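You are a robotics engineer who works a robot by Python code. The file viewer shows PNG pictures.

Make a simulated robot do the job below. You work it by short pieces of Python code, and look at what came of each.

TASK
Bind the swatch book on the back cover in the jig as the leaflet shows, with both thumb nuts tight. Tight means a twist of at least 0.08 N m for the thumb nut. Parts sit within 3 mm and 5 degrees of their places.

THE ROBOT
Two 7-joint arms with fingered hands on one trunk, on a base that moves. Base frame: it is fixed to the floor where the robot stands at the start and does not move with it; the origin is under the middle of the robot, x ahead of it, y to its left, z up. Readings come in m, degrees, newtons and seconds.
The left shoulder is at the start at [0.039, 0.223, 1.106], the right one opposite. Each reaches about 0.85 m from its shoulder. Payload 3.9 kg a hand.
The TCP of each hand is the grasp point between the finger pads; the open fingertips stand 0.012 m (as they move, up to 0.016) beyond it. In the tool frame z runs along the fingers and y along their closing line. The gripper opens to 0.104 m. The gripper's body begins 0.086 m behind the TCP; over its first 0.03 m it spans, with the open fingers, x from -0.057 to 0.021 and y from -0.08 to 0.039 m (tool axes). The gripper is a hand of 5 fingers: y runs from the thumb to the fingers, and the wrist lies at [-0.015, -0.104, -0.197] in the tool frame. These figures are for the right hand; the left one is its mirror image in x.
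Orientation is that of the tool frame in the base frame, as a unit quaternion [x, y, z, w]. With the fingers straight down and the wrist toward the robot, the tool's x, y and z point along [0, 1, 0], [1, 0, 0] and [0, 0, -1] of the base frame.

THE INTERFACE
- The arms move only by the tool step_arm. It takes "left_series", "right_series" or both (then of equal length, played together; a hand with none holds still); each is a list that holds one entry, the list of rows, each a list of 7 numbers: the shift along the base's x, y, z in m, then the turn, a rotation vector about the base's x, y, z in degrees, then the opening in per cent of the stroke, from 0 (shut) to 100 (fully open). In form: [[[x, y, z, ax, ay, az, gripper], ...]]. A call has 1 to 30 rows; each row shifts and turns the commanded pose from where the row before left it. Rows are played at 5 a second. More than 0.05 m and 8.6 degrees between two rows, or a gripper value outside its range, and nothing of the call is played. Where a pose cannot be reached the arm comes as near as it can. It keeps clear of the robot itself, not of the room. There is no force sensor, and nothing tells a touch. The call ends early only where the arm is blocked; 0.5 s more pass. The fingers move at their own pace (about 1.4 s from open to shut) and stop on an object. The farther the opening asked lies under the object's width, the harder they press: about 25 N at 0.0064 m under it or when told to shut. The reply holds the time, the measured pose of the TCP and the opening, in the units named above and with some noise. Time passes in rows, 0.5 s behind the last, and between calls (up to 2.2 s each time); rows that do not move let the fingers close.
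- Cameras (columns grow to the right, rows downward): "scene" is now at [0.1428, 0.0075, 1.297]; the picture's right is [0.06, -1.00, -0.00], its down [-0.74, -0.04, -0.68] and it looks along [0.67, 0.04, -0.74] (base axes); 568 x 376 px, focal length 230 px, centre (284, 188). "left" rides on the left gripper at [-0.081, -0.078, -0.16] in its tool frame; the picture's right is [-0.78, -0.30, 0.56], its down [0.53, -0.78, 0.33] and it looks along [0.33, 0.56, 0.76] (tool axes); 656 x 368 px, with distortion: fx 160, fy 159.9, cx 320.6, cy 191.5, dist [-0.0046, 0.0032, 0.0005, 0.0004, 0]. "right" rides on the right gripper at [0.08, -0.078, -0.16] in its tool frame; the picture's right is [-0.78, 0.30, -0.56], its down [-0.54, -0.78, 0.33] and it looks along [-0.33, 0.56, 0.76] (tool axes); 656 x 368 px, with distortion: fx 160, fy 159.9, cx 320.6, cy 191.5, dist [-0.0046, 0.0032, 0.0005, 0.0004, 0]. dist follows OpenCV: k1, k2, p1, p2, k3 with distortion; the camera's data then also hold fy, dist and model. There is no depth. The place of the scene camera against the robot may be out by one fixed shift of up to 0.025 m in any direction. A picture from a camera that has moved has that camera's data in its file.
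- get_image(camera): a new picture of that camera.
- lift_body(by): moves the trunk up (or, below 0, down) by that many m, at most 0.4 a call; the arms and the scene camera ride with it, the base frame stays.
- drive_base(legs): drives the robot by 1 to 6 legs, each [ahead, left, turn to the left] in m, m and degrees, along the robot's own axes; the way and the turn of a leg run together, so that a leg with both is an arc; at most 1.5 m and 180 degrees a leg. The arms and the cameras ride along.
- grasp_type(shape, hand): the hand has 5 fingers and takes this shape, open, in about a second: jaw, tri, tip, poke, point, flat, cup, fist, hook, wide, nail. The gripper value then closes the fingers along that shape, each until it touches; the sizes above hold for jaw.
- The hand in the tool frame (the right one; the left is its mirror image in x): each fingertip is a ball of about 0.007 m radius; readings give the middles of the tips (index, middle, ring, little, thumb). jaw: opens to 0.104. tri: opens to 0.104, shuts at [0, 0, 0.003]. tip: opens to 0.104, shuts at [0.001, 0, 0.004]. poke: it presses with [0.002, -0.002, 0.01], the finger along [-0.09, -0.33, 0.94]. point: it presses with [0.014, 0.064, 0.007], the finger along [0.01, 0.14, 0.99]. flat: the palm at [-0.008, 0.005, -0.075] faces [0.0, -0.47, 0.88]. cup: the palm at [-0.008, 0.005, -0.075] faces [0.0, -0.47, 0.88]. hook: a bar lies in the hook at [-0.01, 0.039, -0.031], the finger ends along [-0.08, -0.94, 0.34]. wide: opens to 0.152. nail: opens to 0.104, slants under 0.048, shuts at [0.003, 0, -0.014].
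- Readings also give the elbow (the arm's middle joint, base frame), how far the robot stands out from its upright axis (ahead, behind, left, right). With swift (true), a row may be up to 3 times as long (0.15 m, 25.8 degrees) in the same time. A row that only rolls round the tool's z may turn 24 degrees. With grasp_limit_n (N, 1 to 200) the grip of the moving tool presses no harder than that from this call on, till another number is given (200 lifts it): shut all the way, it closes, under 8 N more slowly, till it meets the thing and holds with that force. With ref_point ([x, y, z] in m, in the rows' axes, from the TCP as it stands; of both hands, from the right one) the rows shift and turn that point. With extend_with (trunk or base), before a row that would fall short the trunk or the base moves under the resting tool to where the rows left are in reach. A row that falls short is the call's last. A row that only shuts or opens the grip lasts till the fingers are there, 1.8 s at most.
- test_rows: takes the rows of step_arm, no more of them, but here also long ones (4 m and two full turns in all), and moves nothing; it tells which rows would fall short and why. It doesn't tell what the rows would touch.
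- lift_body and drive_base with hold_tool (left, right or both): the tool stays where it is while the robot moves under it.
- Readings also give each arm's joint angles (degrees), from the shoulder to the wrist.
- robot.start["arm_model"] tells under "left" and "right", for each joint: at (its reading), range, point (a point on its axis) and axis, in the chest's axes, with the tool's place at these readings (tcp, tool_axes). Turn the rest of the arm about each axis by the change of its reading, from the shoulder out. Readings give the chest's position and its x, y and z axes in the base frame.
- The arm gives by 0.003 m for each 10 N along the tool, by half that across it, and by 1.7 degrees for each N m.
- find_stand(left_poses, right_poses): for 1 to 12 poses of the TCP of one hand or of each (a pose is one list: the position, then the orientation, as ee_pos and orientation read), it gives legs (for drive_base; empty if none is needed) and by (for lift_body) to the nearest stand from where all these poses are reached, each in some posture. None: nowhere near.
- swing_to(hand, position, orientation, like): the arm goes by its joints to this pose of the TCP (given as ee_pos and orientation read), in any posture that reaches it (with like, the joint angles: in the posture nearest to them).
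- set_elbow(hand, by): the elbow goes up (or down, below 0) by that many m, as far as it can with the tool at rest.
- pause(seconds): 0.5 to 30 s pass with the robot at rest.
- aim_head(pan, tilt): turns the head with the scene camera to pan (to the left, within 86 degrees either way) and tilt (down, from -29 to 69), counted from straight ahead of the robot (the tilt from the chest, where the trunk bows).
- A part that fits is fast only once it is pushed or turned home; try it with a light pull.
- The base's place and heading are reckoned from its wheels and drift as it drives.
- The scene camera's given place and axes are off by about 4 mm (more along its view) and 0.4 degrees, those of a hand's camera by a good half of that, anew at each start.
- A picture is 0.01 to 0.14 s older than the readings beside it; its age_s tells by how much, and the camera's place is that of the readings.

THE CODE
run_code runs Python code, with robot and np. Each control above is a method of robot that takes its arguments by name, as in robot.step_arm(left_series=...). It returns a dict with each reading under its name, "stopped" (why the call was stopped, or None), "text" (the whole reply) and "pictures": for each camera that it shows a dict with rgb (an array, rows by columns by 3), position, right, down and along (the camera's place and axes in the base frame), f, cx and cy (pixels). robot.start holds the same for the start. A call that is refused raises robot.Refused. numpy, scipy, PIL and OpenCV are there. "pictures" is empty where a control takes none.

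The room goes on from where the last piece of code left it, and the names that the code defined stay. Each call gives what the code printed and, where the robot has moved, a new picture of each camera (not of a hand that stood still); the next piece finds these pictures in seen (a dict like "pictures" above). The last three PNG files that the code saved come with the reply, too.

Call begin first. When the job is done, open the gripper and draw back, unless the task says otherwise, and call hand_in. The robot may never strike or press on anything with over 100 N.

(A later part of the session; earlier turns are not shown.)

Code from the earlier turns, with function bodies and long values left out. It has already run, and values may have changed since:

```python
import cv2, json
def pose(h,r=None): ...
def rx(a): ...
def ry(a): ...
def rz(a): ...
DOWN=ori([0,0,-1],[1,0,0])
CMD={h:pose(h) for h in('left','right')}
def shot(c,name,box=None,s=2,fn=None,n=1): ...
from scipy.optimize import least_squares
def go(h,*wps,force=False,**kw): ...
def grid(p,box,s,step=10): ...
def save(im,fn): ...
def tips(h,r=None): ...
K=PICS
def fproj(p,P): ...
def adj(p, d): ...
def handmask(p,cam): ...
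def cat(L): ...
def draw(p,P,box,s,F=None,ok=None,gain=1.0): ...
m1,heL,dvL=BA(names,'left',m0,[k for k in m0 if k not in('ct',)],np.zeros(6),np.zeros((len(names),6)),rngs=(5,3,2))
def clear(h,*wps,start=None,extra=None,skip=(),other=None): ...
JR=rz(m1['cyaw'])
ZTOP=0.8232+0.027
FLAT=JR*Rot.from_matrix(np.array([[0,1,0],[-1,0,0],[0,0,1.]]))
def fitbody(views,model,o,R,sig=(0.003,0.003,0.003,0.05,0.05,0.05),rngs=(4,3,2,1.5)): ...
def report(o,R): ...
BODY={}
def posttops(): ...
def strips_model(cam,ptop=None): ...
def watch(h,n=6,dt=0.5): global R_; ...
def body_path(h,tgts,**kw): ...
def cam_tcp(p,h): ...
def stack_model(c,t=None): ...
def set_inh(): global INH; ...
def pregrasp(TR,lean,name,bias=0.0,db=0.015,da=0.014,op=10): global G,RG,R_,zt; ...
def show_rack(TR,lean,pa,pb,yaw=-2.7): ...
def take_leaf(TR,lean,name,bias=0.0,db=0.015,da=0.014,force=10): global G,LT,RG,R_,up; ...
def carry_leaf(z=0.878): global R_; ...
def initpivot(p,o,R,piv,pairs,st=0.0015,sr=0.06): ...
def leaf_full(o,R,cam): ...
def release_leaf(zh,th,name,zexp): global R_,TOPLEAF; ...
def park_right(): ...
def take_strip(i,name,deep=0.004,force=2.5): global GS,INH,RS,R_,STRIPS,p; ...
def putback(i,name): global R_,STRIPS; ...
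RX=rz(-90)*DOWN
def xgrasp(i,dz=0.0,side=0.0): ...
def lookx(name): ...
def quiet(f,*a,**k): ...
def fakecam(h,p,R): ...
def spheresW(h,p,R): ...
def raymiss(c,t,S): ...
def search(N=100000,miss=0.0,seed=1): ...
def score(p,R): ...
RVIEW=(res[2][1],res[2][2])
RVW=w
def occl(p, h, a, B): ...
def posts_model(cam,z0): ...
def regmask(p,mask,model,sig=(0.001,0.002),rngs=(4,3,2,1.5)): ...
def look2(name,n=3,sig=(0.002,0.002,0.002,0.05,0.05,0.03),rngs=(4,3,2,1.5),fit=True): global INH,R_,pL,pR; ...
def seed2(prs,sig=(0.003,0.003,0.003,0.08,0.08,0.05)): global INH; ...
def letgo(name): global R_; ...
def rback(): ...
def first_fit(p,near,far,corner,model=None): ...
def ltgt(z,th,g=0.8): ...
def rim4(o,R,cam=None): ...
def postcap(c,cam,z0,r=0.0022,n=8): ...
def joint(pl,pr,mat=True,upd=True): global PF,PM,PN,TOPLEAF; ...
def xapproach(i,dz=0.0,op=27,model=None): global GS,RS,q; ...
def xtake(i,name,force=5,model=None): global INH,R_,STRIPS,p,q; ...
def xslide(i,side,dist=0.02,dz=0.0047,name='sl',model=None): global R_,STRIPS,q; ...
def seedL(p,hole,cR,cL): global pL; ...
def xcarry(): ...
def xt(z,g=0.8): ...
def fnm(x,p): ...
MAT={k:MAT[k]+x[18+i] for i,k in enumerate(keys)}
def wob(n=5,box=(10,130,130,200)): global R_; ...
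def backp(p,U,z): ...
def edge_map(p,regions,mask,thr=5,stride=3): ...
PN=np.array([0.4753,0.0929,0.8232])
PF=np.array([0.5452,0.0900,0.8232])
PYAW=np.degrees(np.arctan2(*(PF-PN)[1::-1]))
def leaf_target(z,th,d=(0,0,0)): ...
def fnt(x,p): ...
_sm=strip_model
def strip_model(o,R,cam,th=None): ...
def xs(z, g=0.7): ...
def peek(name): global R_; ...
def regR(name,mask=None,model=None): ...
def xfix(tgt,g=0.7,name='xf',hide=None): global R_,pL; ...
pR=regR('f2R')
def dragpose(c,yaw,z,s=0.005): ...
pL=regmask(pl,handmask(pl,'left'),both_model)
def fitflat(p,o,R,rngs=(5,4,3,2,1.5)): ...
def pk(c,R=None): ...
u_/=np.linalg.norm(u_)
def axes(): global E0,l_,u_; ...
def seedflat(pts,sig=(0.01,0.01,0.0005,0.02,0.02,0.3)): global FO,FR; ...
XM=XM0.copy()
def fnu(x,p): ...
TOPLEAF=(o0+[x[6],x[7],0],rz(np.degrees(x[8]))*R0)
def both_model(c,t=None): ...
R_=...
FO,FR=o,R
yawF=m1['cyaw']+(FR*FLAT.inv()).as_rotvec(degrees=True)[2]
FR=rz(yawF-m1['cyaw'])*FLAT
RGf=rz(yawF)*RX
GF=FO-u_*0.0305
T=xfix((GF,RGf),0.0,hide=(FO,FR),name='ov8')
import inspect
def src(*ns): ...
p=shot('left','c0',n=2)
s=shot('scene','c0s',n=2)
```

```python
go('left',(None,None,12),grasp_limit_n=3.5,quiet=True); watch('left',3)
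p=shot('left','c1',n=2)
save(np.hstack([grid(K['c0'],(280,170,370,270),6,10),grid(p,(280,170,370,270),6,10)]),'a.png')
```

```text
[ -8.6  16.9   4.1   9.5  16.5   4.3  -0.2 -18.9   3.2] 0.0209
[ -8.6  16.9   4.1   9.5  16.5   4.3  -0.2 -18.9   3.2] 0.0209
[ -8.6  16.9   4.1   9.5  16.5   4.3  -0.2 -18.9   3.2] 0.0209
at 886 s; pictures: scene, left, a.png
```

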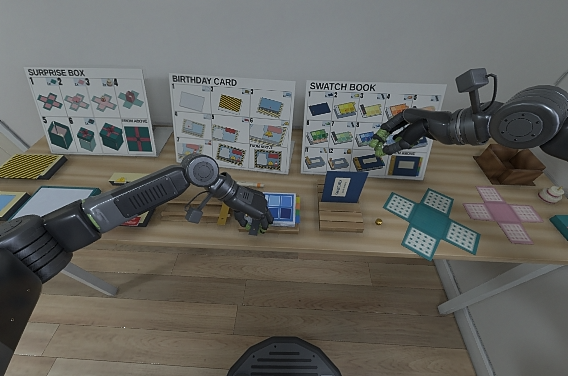

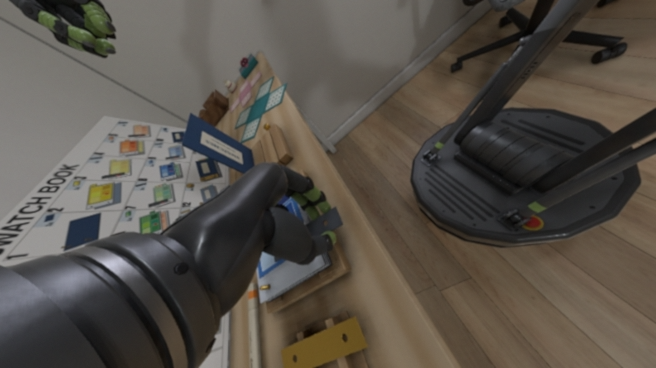

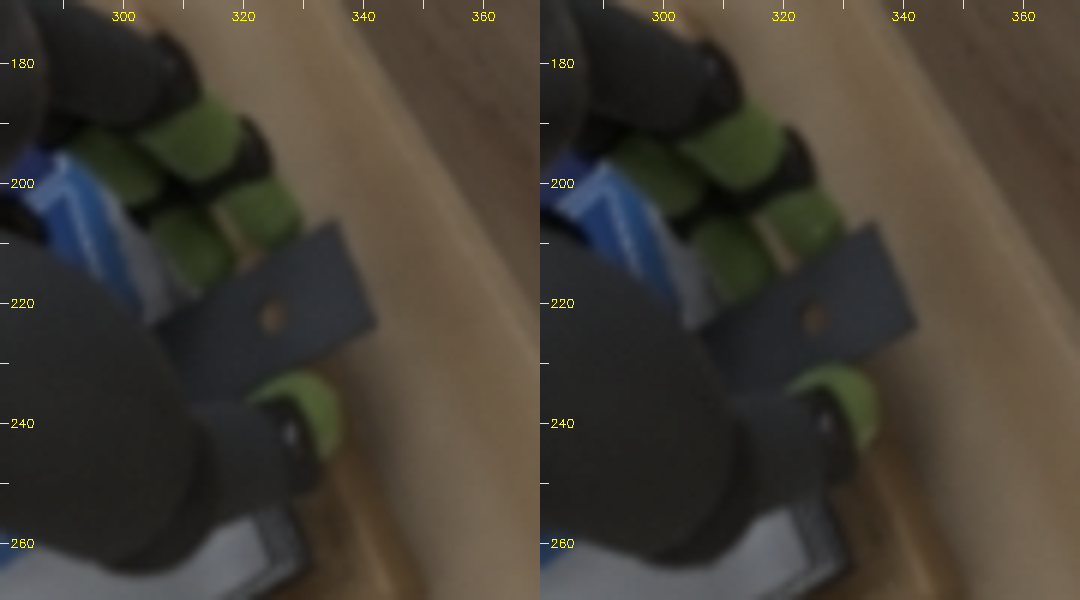

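```python
a,B=CMD['left']
go('left',(a+[0,0,0.008],B),step=0.002,quiet=True); watch('left',3)
p=shot('left','c2',n=2); s=shot('scene','c2s',n=2)
save(np.hstack([grid(K['c1'],(280,170,370,270),6,10),grid(p,(280,170,370,270),6,10)]),'a.png'); save(grid(s,(220,170,310,250),9,10),'b.png')
```

```text
[ -8.6  16.9   4.1   9.5  16.5   4.3   0.4 -18.7   3. ] 0.0193
[ -8.6  16.9   4.1   9.5  16.5   4.3   0.4 -18.7   3. ] 0.0193
[ -7.8  15.9   3.3   8.3  17.2   3.    0.4 -18.7   3. ] 0.019
at 888 s; pictures: scene, left, a.png, b.png
```

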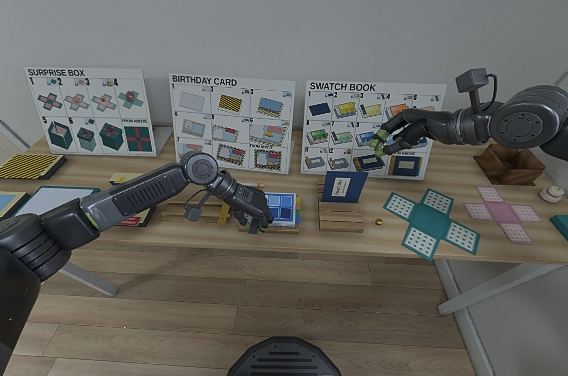

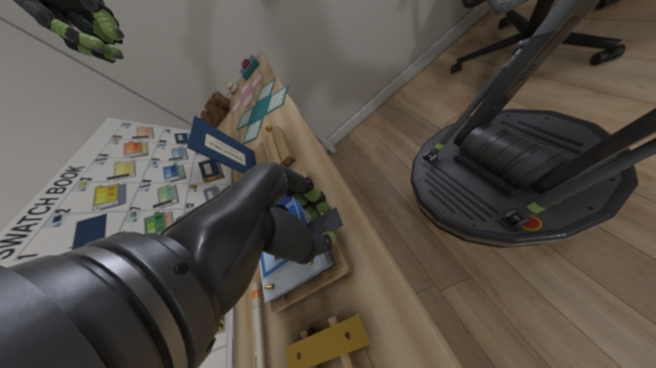

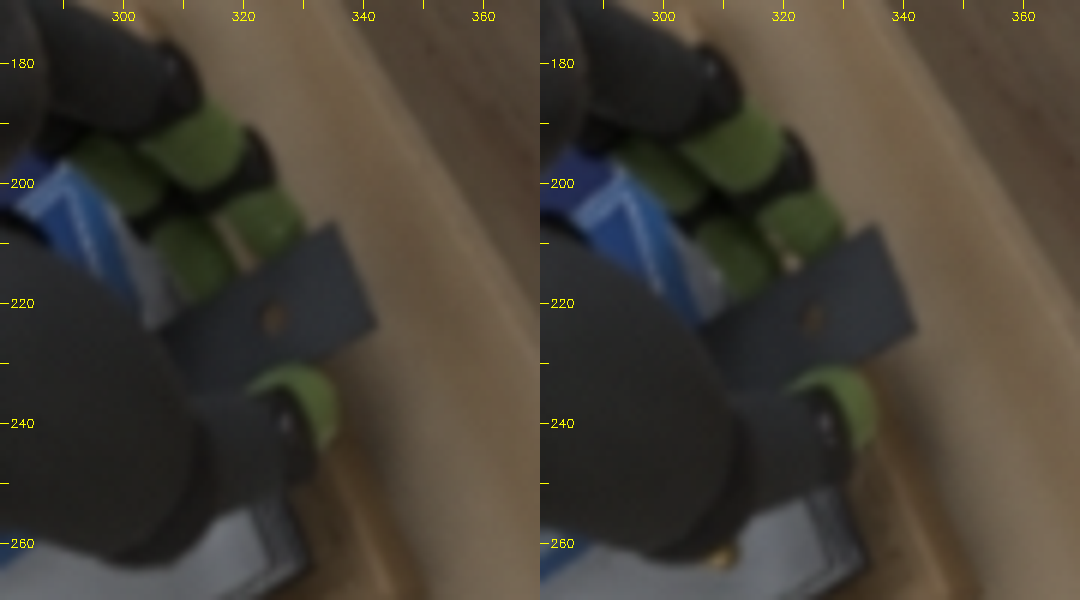

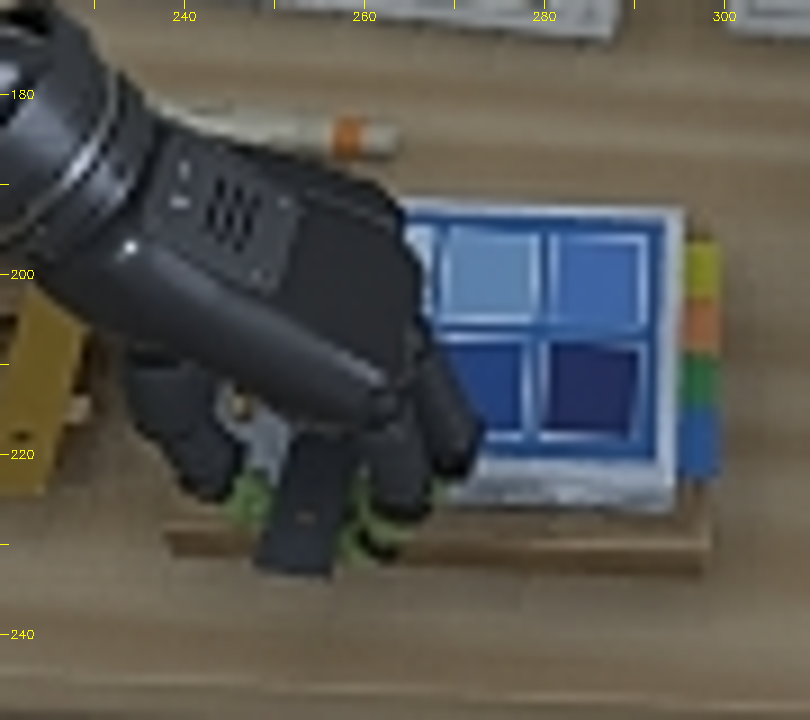

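```python
watch('left',6)
p=shot('left','c3',n=2)
save(np.hstack([grid(K['c2'],(295,185,360,255),8,10),grid(p,(295,185,360,255),8,10)]),'a.png')
```

```text
[ -7.8  15.9   3.3   8.3  17.2   3.    0.4 -18.7   3. ] 0.019
[ -7.8  15.9   3.3   8.3  17.2   3.    0.4 -18.7   3. ] 0.019
[ -8.5  16.8   4.6   9.2  18.1   3.2  -1.2 -18.    3.4] 0.0204
[ -8.5  16.8   4.6   9.2  18.1   3.2  -0.4 -18.5   3.3] 0.0203
[ -8.5  16.8   4.6   9.2  18.1   3.2   0.4 -18.6   3.2] 0.0199
[ -8.5  16.8   4.6   9.2  18.1   3.2   0.4 -18.6   3.2] 0.0199
at 892 s; pictures: scene, a.png
```

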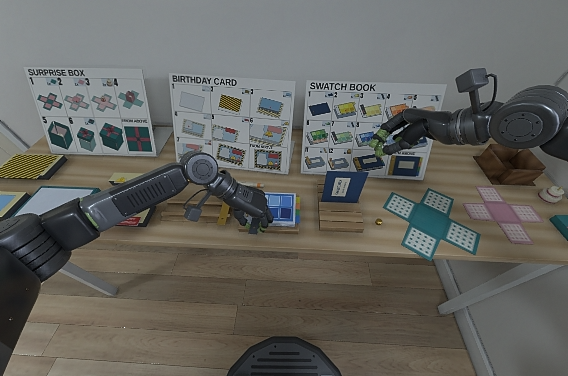

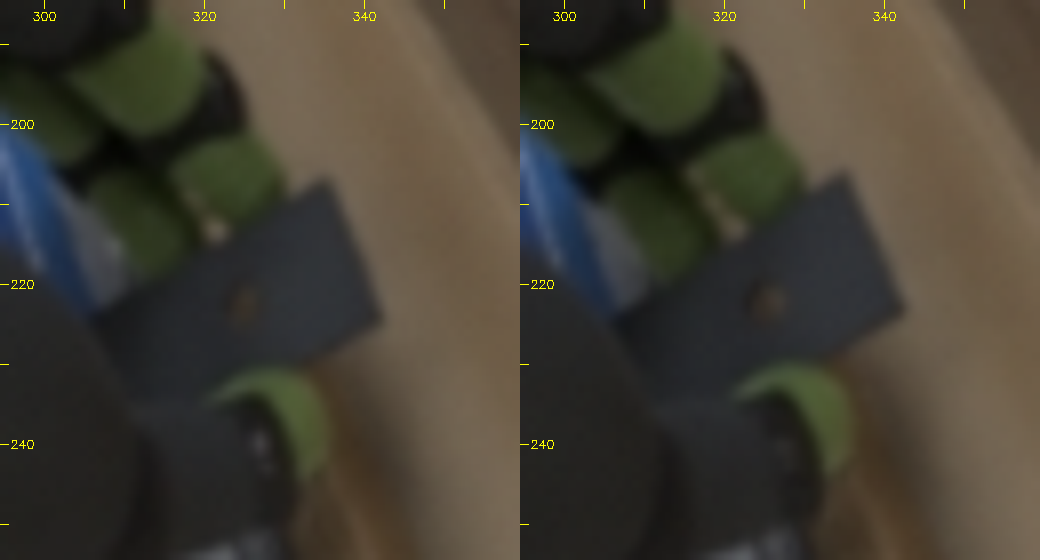

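```python
def hidemask(pl,o,R):
    m=XM|handmask(pl,'left'); cv2.fillConvexPoly(m,cv2.convexHull(fproj(pl,o+R.apply([[sx*0.015,sy*0.058,0] for sx in(-1,1) for sy in(-1,1)])).astype(np.int32)),1); return m
p0=regmask(K['c1'],hidemask(K['c1'],FO,FR),both_model); a0,B0=cam_tcp(p0,'left'); print(a0-GF)
INH=(B0.inv().apply(FO-a0),B0.inv()*FR); print(INH[0])
p=regmask(K['c3'],hidemask(K['c3'],FO+[0,0,0.008],FR),both_model)
seedL(p,(325.3,222.3),(335.4,205.9),(342.7,223.3))
save(draw(p,strip_model(*BODY['left'],p['position'])[0],(295,185,360,255),10,gain=1.6),'a.png')
a,B=CMD['left']; o,R=a+B.apply(INH[0]),B*INH[1]
t=leaf_target(ZTOP+0.014,0); dR=t[1]*R.inv(); aT,BT=t[0]+dR.apply(a-o),dR*B; print(aT,(BT*RX.inv()).as_rotvec(degrees=True))
clear('right',*RVW,other=(aT,BT)); clear('left',(aT-[0,0,0.012],BT),start=(aT,BT),other=RVIEW)
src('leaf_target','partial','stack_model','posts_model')
```

```text
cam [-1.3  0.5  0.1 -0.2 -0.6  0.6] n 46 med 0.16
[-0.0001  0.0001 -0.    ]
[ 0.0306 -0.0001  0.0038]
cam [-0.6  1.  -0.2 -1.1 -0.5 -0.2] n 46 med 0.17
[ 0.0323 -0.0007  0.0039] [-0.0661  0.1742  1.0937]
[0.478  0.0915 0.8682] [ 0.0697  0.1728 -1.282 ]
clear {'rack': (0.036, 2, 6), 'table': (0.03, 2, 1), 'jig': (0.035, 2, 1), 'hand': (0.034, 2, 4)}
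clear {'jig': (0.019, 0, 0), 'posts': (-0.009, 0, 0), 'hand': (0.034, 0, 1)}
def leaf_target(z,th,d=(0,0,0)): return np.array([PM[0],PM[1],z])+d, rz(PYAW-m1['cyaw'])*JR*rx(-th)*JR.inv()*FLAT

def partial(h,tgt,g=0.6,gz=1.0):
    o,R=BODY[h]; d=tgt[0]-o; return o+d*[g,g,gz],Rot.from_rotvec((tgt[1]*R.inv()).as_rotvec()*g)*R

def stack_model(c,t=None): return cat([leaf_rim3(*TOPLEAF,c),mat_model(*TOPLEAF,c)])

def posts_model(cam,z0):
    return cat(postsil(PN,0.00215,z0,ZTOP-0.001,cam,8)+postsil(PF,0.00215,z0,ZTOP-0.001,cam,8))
at 892 s; pictures: a.png
```

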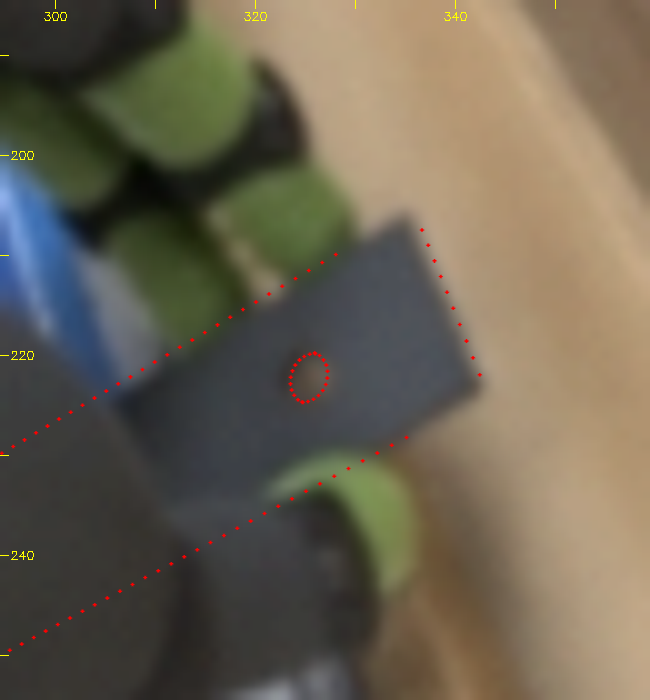

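```python
a,B=CMD['left']; BODY['left']=(a+B.apply(INH[0]),B*INH[1])
go('left',(a+[0,0,0.02],B),step=0.005,quiet=True); BODY['left']=(BODY['left'][0]+[0,0,0.02],BODY['left'][1])
body_path('left',[leaf_target(ZTOP+0.018,0)],step=0.008,ang=2)
print(R_['left_opening'])
go('right',*RVW,step=0.03,ang=7,quiet=True)
look2('e0',fit=False); print(R_['left_opening'])
```

```text
left [0.4791 0.0941 0.8702] y [-0.028 -1.     0.   ] z [ 0. -0. -1.] op 0.021 tri [63.3, 37.3, -69.7, 85.2, 96.9, -66.3, -53.9]
   err mm [ 1.1  2.6 -2. ] deg [-0.1 -0.2 -0.3]
0.021
cam [ 0.4 -0.4 -0.2 -1.7  1.2  4.1] n 87 med 0.26
cam [ 0.7  0.3  2.7 -4.8 -0.8  2.8] n 103 med 0.14
in hand [32.3 -0.7  3.9] [-0.1  0.2  1.1] tips z [0.8664 0.8679 0.8679]
near hole - post xy mm [-0.83  2.36] z above top 16.91
far hole - post xy mm [-0.82  1.72] z above top 17.36
rel flat rotvec [ 0.25 -0.36 -0.15]
0.0206
at 900 s; pictures: scene, right, left, a.png, b.png
```

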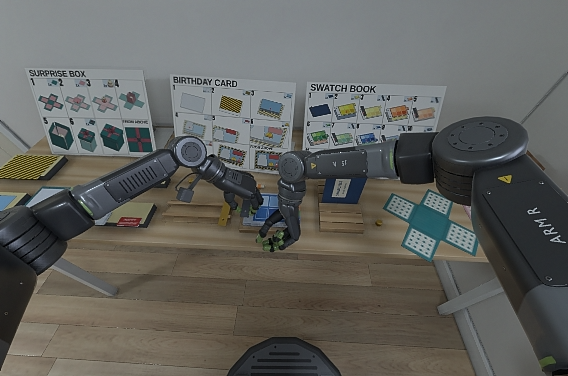

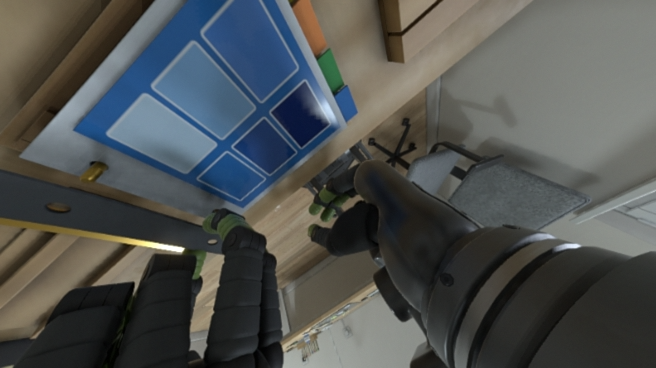

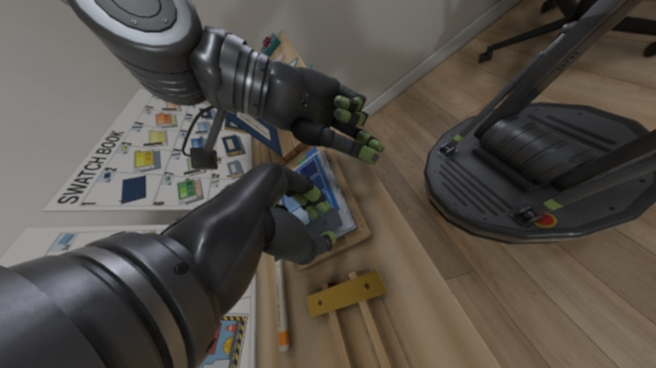

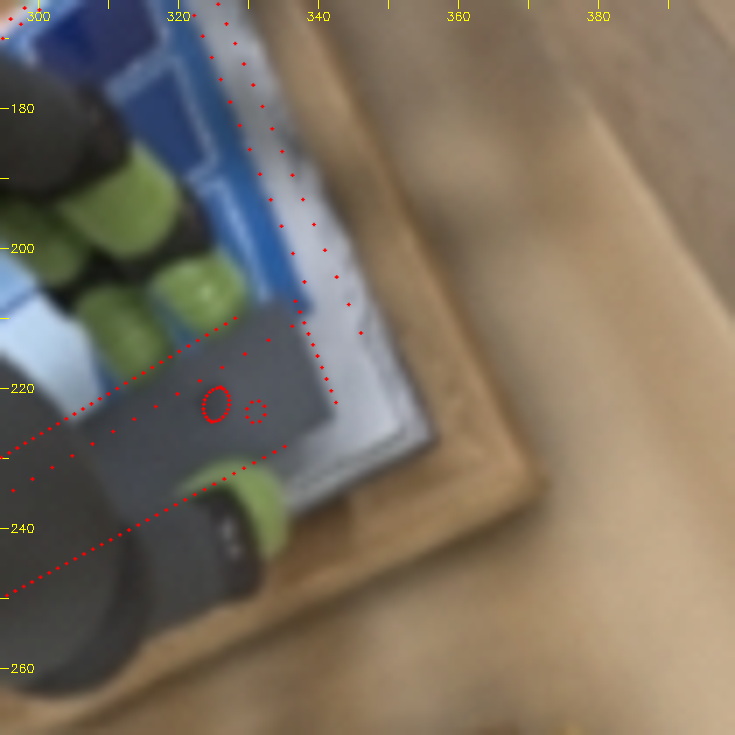

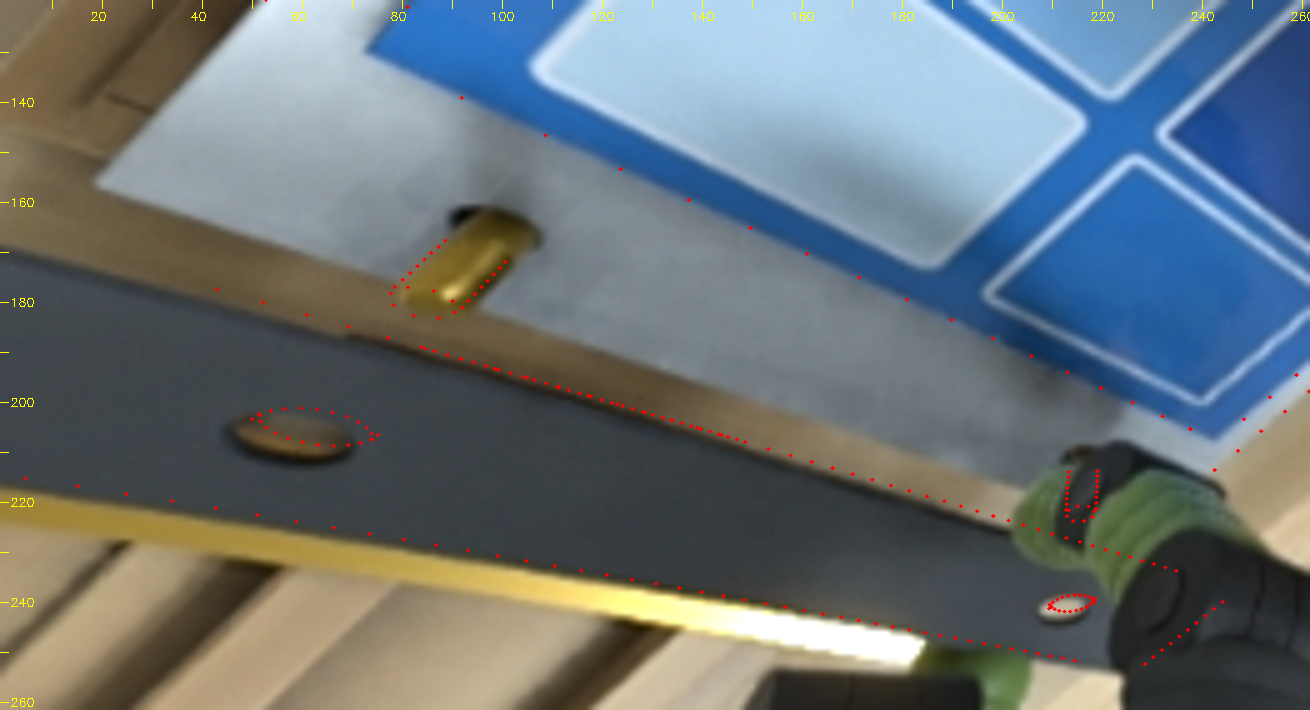

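```python
seed2([(pR,(0,0.035,0),(58,206.7)),(pR,(0,-0.035,0),(212.3,241.2)),(pL,(-0.012,-0.055,0),(342.4,223.6))])
def show2(boxR=(0,120,262,262),sR=5):
    o,R=BODY['left']; ims=[]
    for q,box,s in((pL,(295,185,365,255),10),(pR,boxR,sR)):
        ims.append(draw(q,np.vstack([strip_model(o,R,q['position'])[0],posttops(),q['static']]),box,s,gain=1.6))
    save(ims[0],'a.png'); save(ims[1],'b.png')
show2(); print(pR['position'],pL['position'])
```

```text
[-0.   0.   0.4 -0.1 -0.3  0.4]
near hole - post xy mm [-0.13  2.86] z above top 17.12
far hole - post xy mm [-0.06  3.79] z above top 16.45
rel flat rotvec [-0.37  0.54  1.13]
[ 0.539  -0.0136  0.9582] [0.3981 0.1726 1.0272]
at 900 s; pictures: a.png, b.png
```

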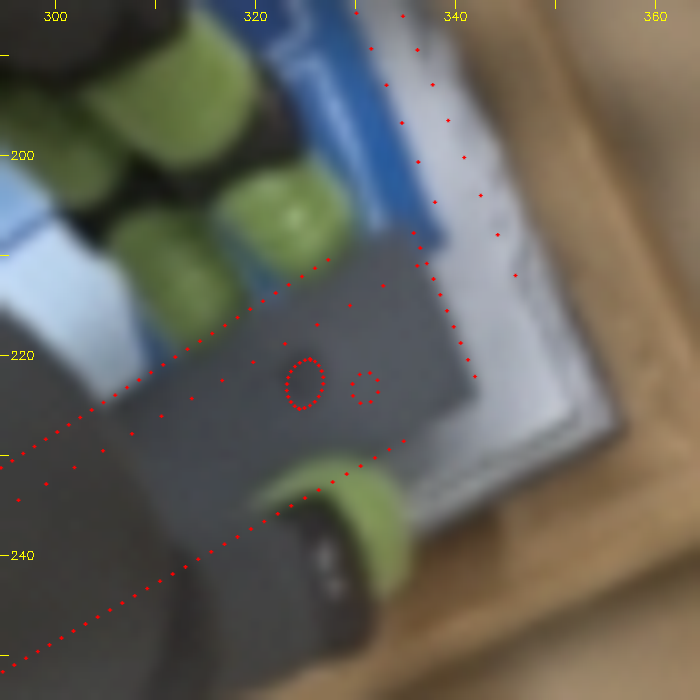

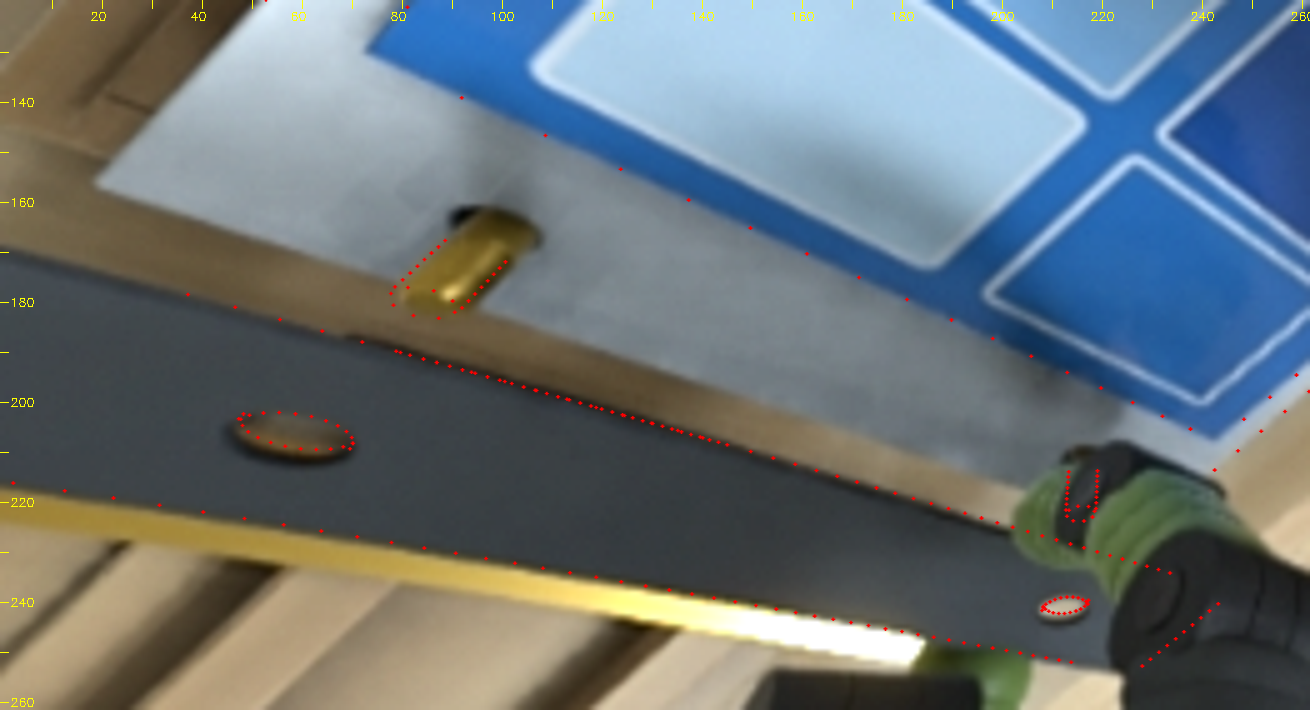

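```python
def ft(dfar,z,pit,roll=0,dnear=0.0,dx=0.0):
    # far hole (top face) at PF+(dx,dfar), height z; near hole dnear left of PN
    yaw=np.degrees((dfar-dnear)/0.07)
    R=rz(yaw)*rz(PYAW-m1['cyaw'])*JR*ry(pit)*rx(-roll)*JR.inv()*FLAT
    h=np.array([PF[0]+dx,PF[1]+dfar,z]); return h-R.apply([0,0.035,0]),R
t=ft(-0.003,ZTOP+0.008,7,dnear=-0.002); report(*t)
body_path('left',[ft(-0.001,ZTOP+0.014,7),t],step=0.004,ang=1.5)
R_=robot.pause(seconds=0.7)
look2('e1',fit=False); show2((20,130,240,250),6); print(R_['left_opening'])
```

```text
near hole - post xy mm [ 0.53 -2.03] z above top 16.53
far hole - post xy mm [ 0. -3.] z above top 8.0
rel flat rotvec [ 0.03  7.   -0.45]
left [0.4784 0.0892 0.8675] y [-0.056 -0.998 -0.002] z [-0.115  0.009 -0.993] op 0.0206 tri [65.0, 33.0, -71.0, 77.1, 101.8, -71.8, -56.1]
   err mm [-0.7  2.8 -3.7] deg [-0.3  0.  -0.3]
cam [-0.  -0.6  0.2 -0.3  1.2  4.2] n 70 med 0.26
cam [ 0.6  0.6  2.9 -1.9  0.6  1.2] n 97 med 0.09
in hand [33.  -2.   4.3] [-0.7 -0.7 -0.2] tips z [0.8668 0.8662 0.8674]
near hole - post xy mm [ 0.63 -2.74] z above top 16.81
far hole - post xy mm [ 0.07 -3.53] z above top 7.93
rel flat rotvec [-0.26  7.29 -0.29]
0.0206
at 903 s; pictures: scene, left, a.png, b.png
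```

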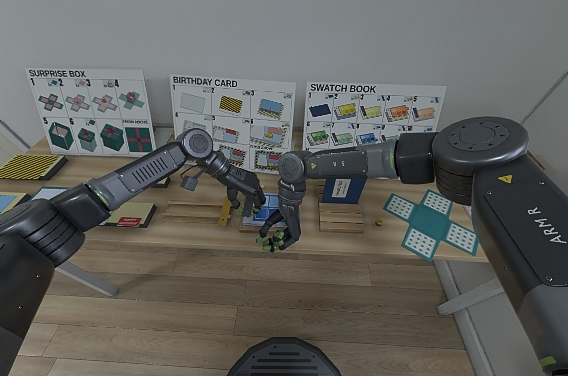

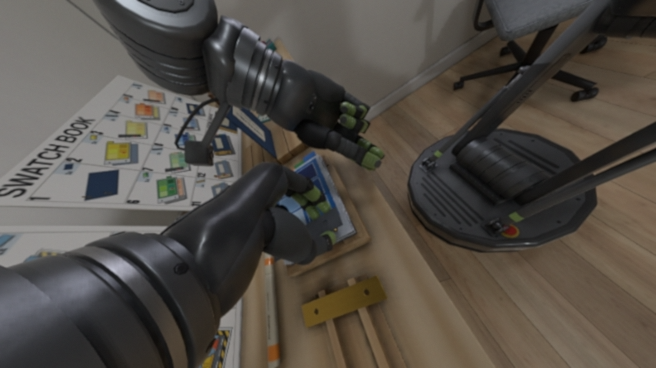

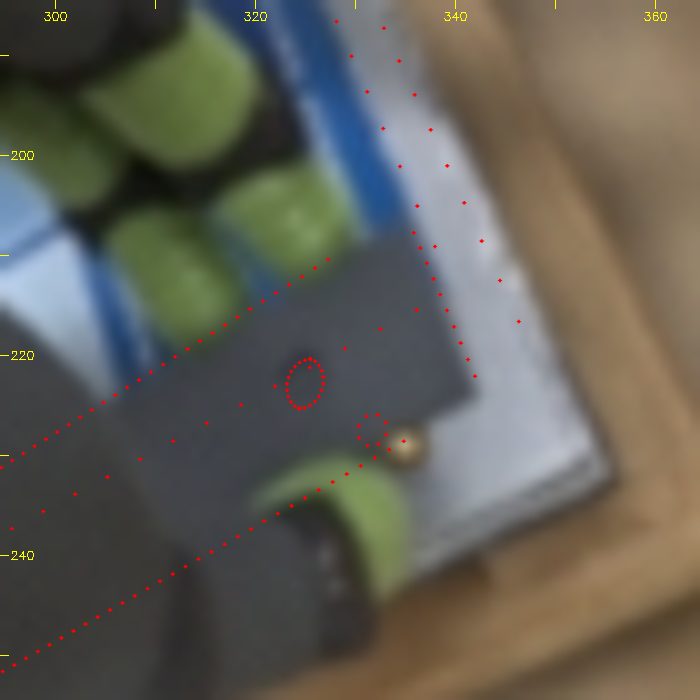

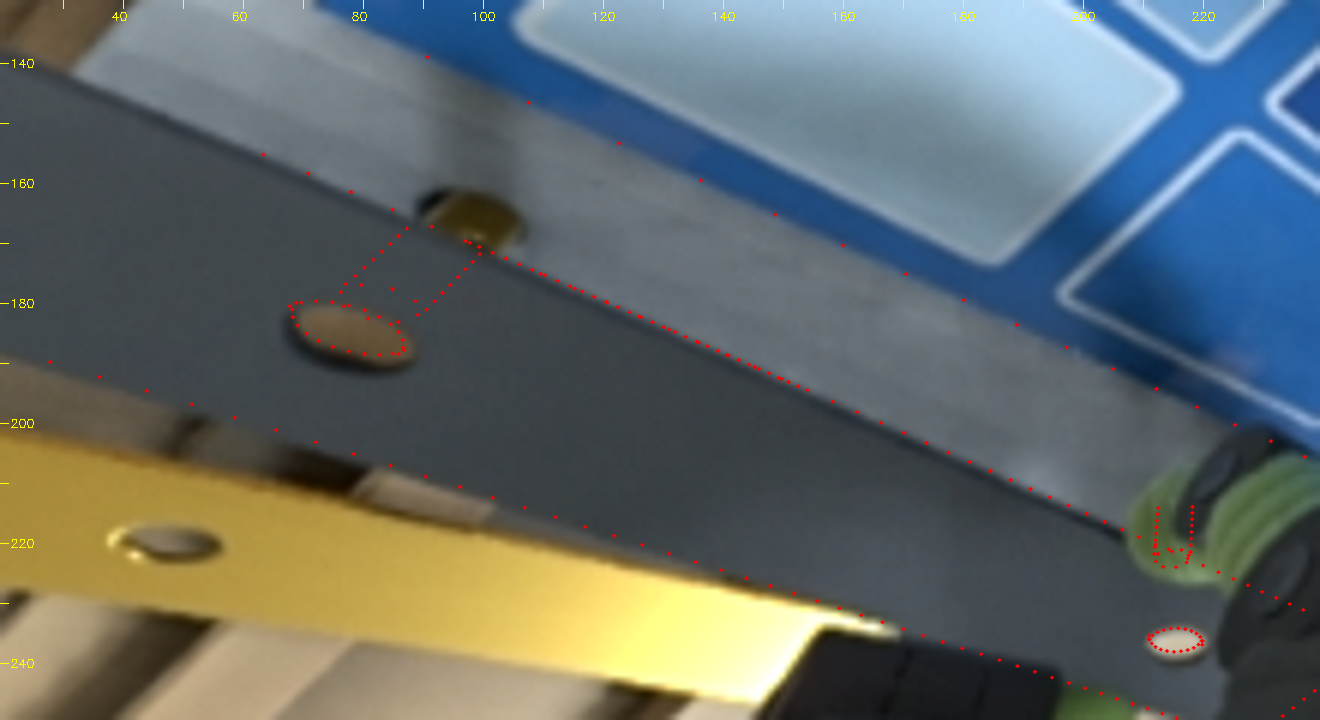

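```python
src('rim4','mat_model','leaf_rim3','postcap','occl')
o,R=BODY['left']; pl=K['e1L']; m=hidemask(pl,o,R)|occl(pl,'right',*pose('right'))
for nm,mod_ in(('both',both_model),('rim4+strips',lambda c:cat([rim4(*TOPLEAF),strips_model(c)]))):
    q=regmask(pl,m,mod_); a,B=cam_tcp(q,'left'); print(nm,(a-cam_tcp(pL,'left')[0])*1000, fproj(q,[[PN[0],PN[1],ZTOP],[PN[0],PN[1],0.8374]]))
save(draw(q,np.vstack([both_model(q['position'])[0],posttops()]),(280,140,400,335),5,gain=1.6),'a.png')
```

```text
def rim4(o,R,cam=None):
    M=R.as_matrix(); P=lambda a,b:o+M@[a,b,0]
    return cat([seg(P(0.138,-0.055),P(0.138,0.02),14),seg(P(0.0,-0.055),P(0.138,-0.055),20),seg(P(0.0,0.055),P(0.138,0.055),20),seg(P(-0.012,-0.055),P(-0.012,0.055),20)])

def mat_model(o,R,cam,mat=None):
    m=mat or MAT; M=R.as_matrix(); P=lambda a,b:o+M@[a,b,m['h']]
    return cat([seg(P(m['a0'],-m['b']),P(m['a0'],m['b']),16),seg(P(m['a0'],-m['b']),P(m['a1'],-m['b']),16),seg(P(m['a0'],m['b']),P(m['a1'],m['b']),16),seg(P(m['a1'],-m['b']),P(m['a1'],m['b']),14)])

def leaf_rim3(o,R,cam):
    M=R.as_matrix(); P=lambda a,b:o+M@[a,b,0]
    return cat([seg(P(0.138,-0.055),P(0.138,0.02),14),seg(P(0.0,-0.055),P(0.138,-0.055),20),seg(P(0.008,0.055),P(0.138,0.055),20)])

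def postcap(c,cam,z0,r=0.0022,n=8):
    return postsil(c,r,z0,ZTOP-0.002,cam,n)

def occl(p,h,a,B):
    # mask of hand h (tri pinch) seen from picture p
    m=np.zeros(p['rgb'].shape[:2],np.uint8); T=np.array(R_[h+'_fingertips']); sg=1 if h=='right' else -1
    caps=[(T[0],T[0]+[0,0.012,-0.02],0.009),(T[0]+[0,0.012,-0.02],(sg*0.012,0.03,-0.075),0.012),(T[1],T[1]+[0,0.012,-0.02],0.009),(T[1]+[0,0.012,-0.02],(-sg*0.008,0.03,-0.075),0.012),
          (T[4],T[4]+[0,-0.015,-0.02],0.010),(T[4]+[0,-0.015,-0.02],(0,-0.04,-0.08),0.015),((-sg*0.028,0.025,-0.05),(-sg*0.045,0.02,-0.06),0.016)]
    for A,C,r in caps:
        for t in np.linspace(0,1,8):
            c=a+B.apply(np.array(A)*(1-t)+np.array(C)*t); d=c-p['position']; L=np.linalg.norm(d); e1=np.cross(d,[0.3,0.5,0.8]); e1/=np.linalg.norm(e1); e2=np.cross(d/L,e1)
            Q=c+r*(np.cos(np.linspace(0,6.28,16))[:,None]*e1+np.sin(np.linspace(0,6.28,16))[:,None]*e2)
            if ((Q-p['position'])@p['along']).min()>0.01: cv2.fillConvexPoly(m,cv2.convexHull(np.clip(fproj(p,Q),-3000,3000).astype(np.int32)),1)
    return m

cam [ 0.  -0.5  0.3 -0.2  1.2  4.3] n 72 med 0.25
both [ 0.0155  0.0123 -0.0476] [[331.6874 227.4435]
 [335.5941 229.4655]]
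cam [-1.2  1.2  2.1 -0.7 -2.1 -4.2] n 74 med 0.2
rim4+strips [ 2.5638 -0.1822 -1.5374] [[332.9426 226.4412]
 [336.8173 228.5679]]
at 903 s; pictures: a.png
```

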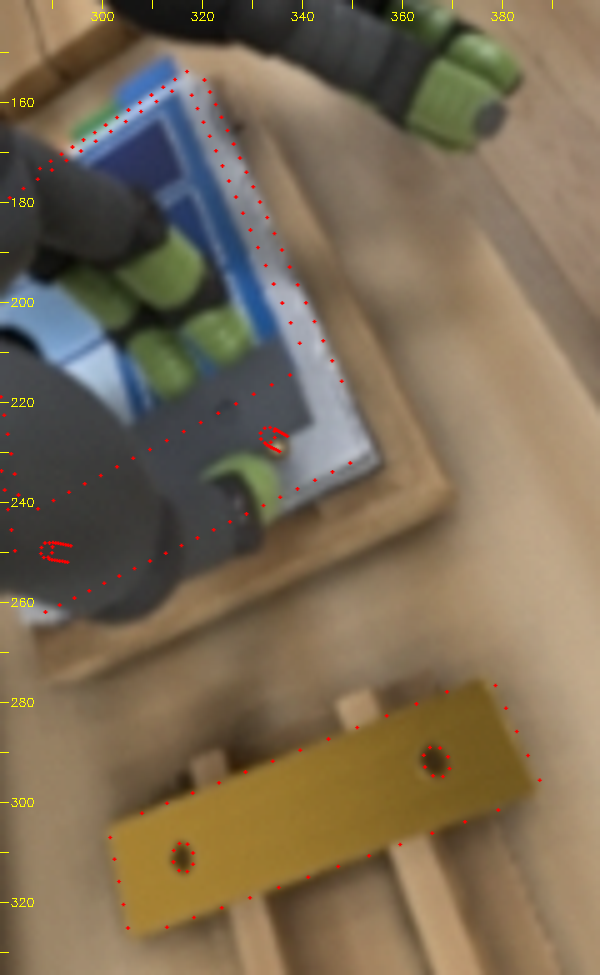

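```python
def zz(p,box,s,gain=1.8): 
    q=dict(p); q['rgb']=np.clip(p['rgb'].astype(np.float32)*gain,0,255).astype(np.uint8); return grid(q,box,s,5)
save(np.hstack([zz(K['e0R'],(60,150,120,200),11),zz(K['e1R'],(60,150,120,200),11)]),'a.png')
print(fproj(pR,[[PF[0],PF[1],ZTOP],[PF[0],PF[1],0.8374]]))
```

```text
[[ 82.7754 180.0525]
 [ 96.2831 166.9187]]
at 903 s; pictures: a.png
```

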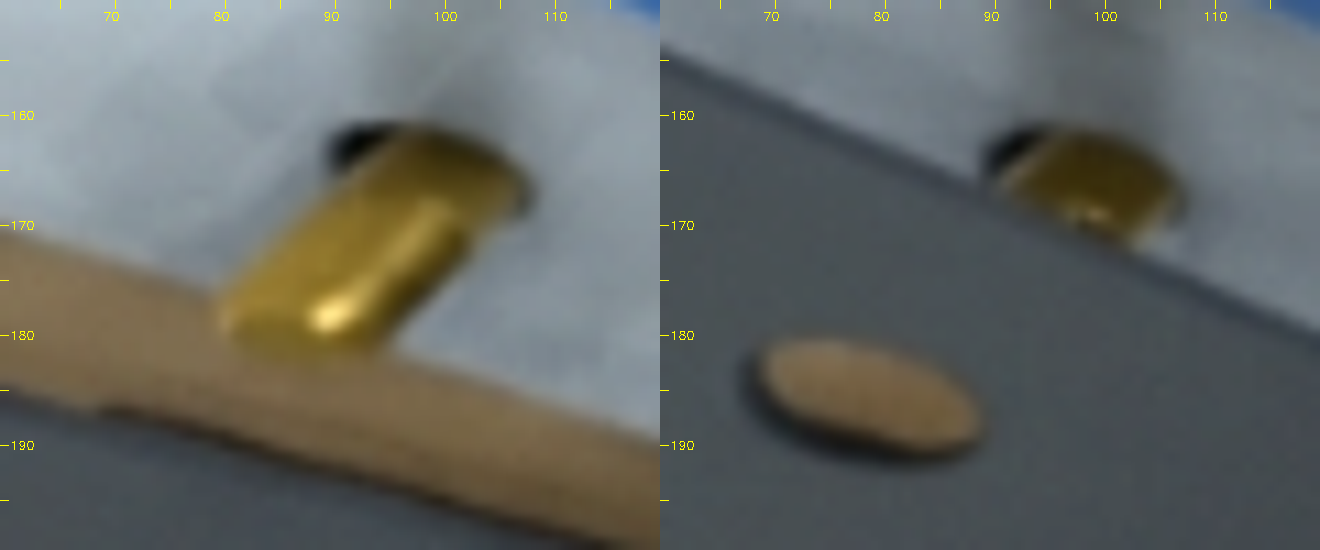

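```python
def camfit(p,prs,sig=(0.001,0.002)):
    Q=np.array([a for a,b in prs],float);U=np.array([b for a,b in prs],float)
    s=least_squares(lambda x:np.r_[((fproj(adj(p,x),Q)-U)/0.4).ravel(),x/np.array([sig[0]]*3+[sig[1]]*3)],np.zeros(6),x_scale=1e-3)
    print('camfit',(s.x*1000).round(2),s.fun[:-6].round(1)); q=adj(p,s.x); q['static']=p.get('static'); return q
oT,RT=TOPLEAF; MT=RT.as_matrix()
mc=[oT+MT@[MAT['a0'],k*MAT['b'],MAT['h']] for k in(1,-1)]; print(MAT,fproj(pR,mc),fproj(pR,[oT+MT@[-0.012,0.055,0]]))
save(zz(K['e1R'],(0,100,130,200),8),'a.png'); save(zz(K['e0R'],(0,100,260,230),5),'b.png')
```

```text
{'a0': np.float64(0.01592568424616055), 'a1': np.float64(0.13199825312315558), 'b': np.float64(0.04908420740127646), 'h': np.float64(0.0017074178626809067)} [[ 71.2062 130.2683]
 [242.2876 208.0157]] [[ 16.5717 157.1395]]
at 903 s; pictures: a.png, b.png
```

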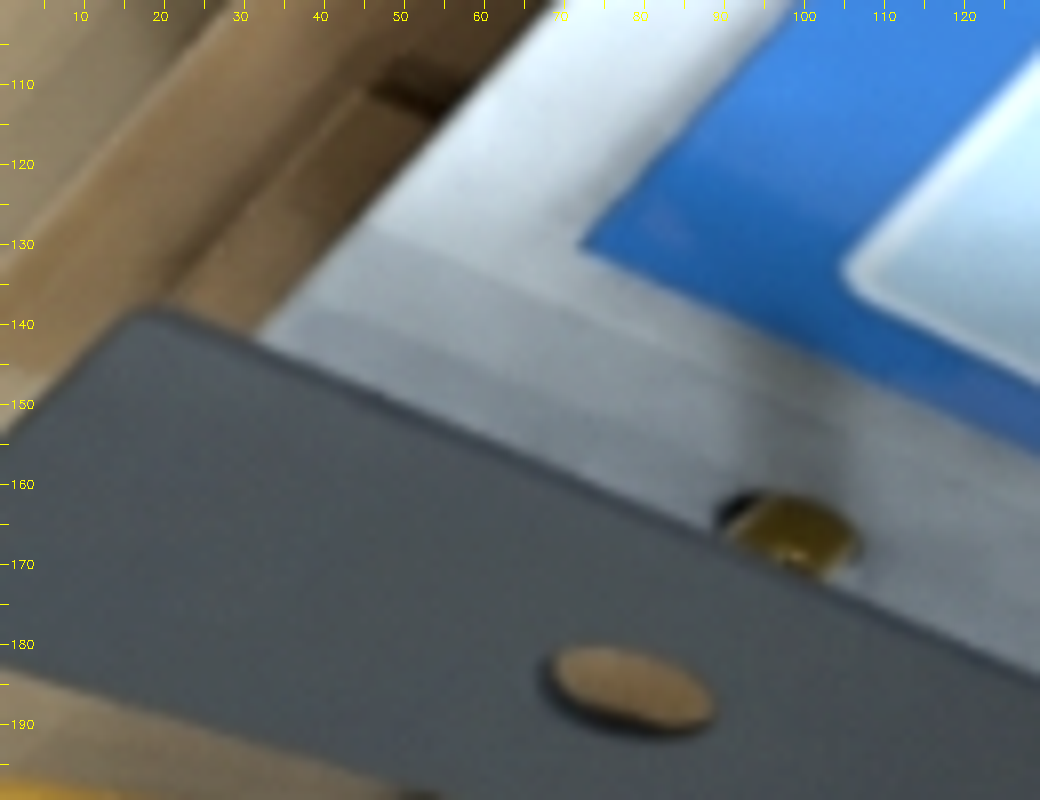

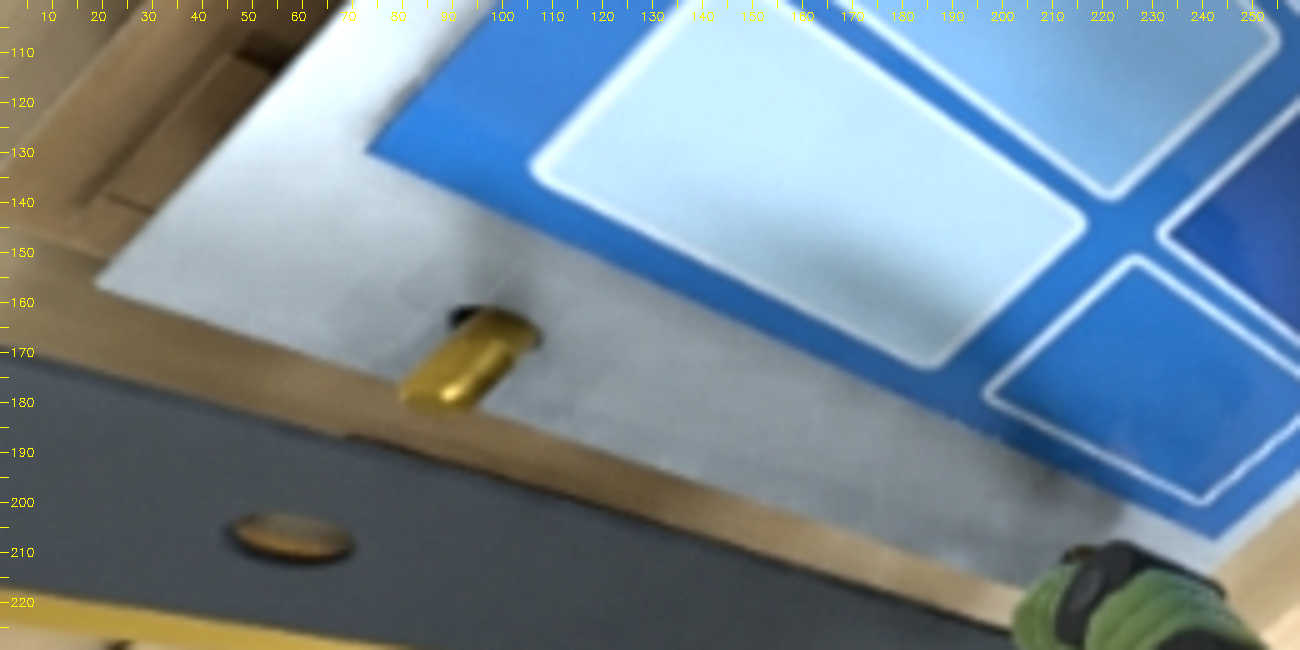

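```python
pRf=camfit(pR,[((PF[0],PF[1],ZTOP),(86.2,179.6)),((PF[0],PF[1],0.8374),(98.9,166.3))],sig=(0.001,0.0003))
seed2([(pRf,(0,0.035,0),(77.7,186.0)),(pRf,(0,-0.035,0),(215.2,236.6)),(pRf,(0.012,0.055,0),(15.5,139.5)),(pL,(-0.012,-0.055,0),(342.3,223.8)),(pL,(0.012,-0.055,0),(335.3,206.6))])
pR=pRf; o,R=BODY['left']
print(fproj(pR,[o+R.apply([0,0.035,-0.0013])]))
show2((0,125,240,250),5.5)
```

```text
camfit [-0.53  0.37 -0.74 -0.01 -0.01 -0.  ] [-0.5 -0.4  0.4  0.5]
[ 0.1  0.8  0.5 -0.3  0.  -0.5  0.2  0.9 -1.1 -0. ]
near hole - post xy mm [ 0.81 -1.6 ] z above top 16.43
far hole - post xy mm [ 0.23 -0.76] z above top 6.9
rel flat rotvec [2.22 7.85 0.88]
[[ 79.9106 185.074 ]]
at 903 s; pictures: a.png, b.png
```

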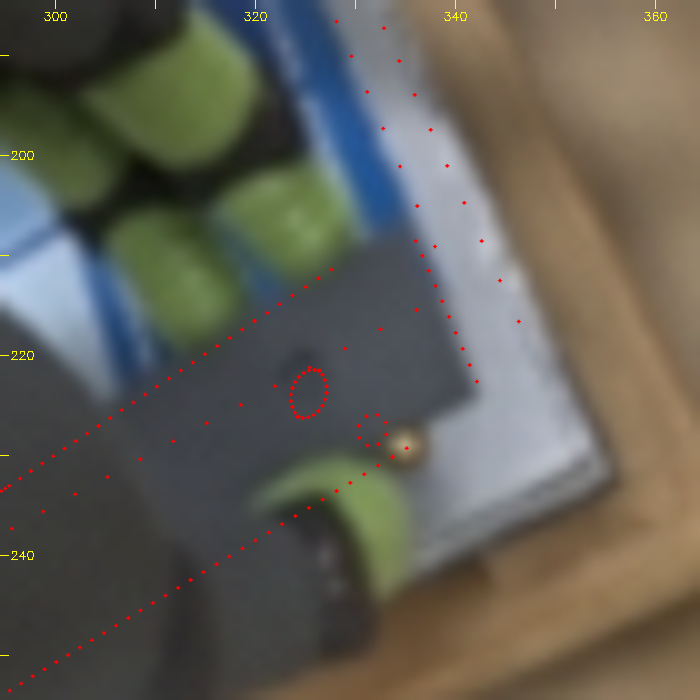

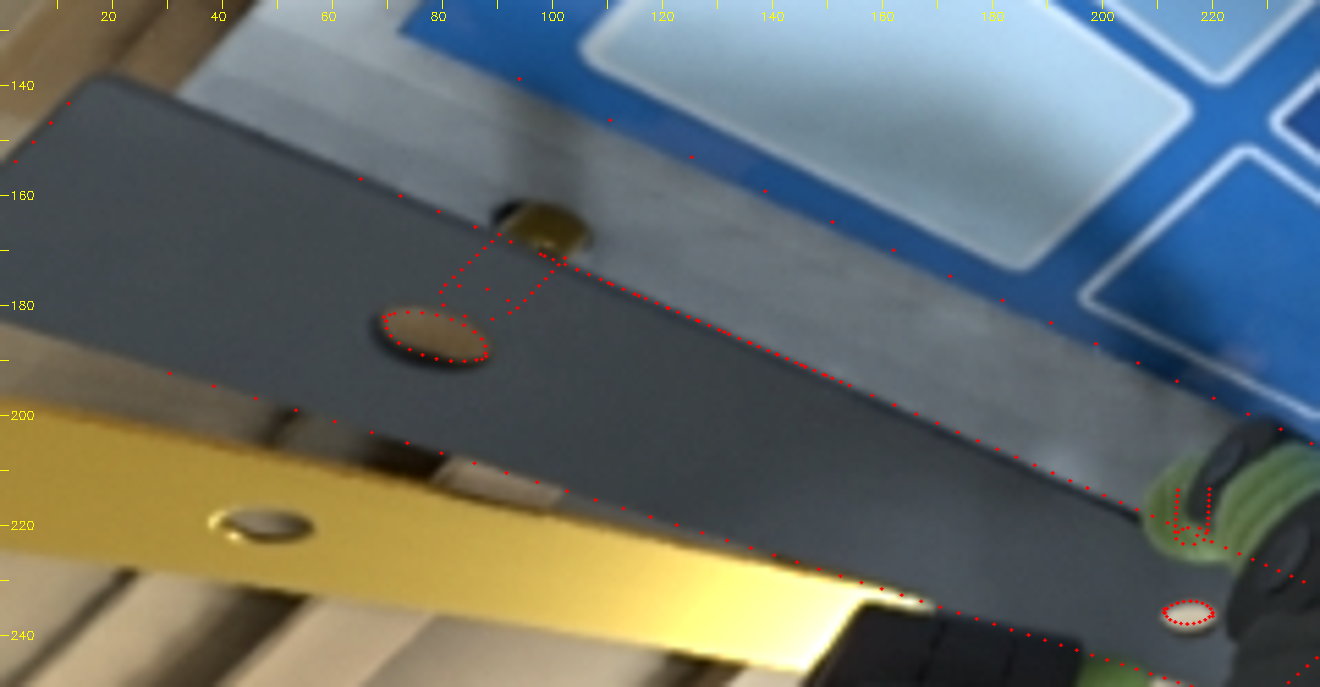

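```python
save(np.hstack([zz(K['e1L'],(298,198,350,240),13),zz(K['c3'],(298,198,350,240),13)]),'a.png')
o,R=BODY['left']; a,B=cam_tcp(pL,'left')
mR=occl(pR,'left',a,B)|handmask(pR,'right')
o2,R2=fitbody([(pL,XM),(pR,mR)],strip_model,*ft(-0.003,ZTOP+0.008,7,dnear=-0.002,dx=0.0005),sig=(0.002,0.002,0.002,0.05,0.05,0.03),rngs=(4,3,2,1.5)); report(o2,R2)
save(draw(pL,strip_model(o2,R2,pL['position'])[0],(298,198,350,240),13,gain=1.8),'b.png')
save(draw(pR,strip_model(o2,R2,pR['position'])[0],(0,125,240,250),5.5,gain=1.8),'c.png')
```

```text
body n 141 med 0.13 sd mm [0.06 0.13 0.15] deg [0.23 0.24 0.24]
near hole - post xy mm [ 0.68 -2.66] z above top 18.52
far hole - post xy mm [ 0.07 -3.13] z above top 9.13
rel flat rotvec [ 1.45  7.71 -0.14]
at 903 s; pictures: a.png, b.png, c.png
```

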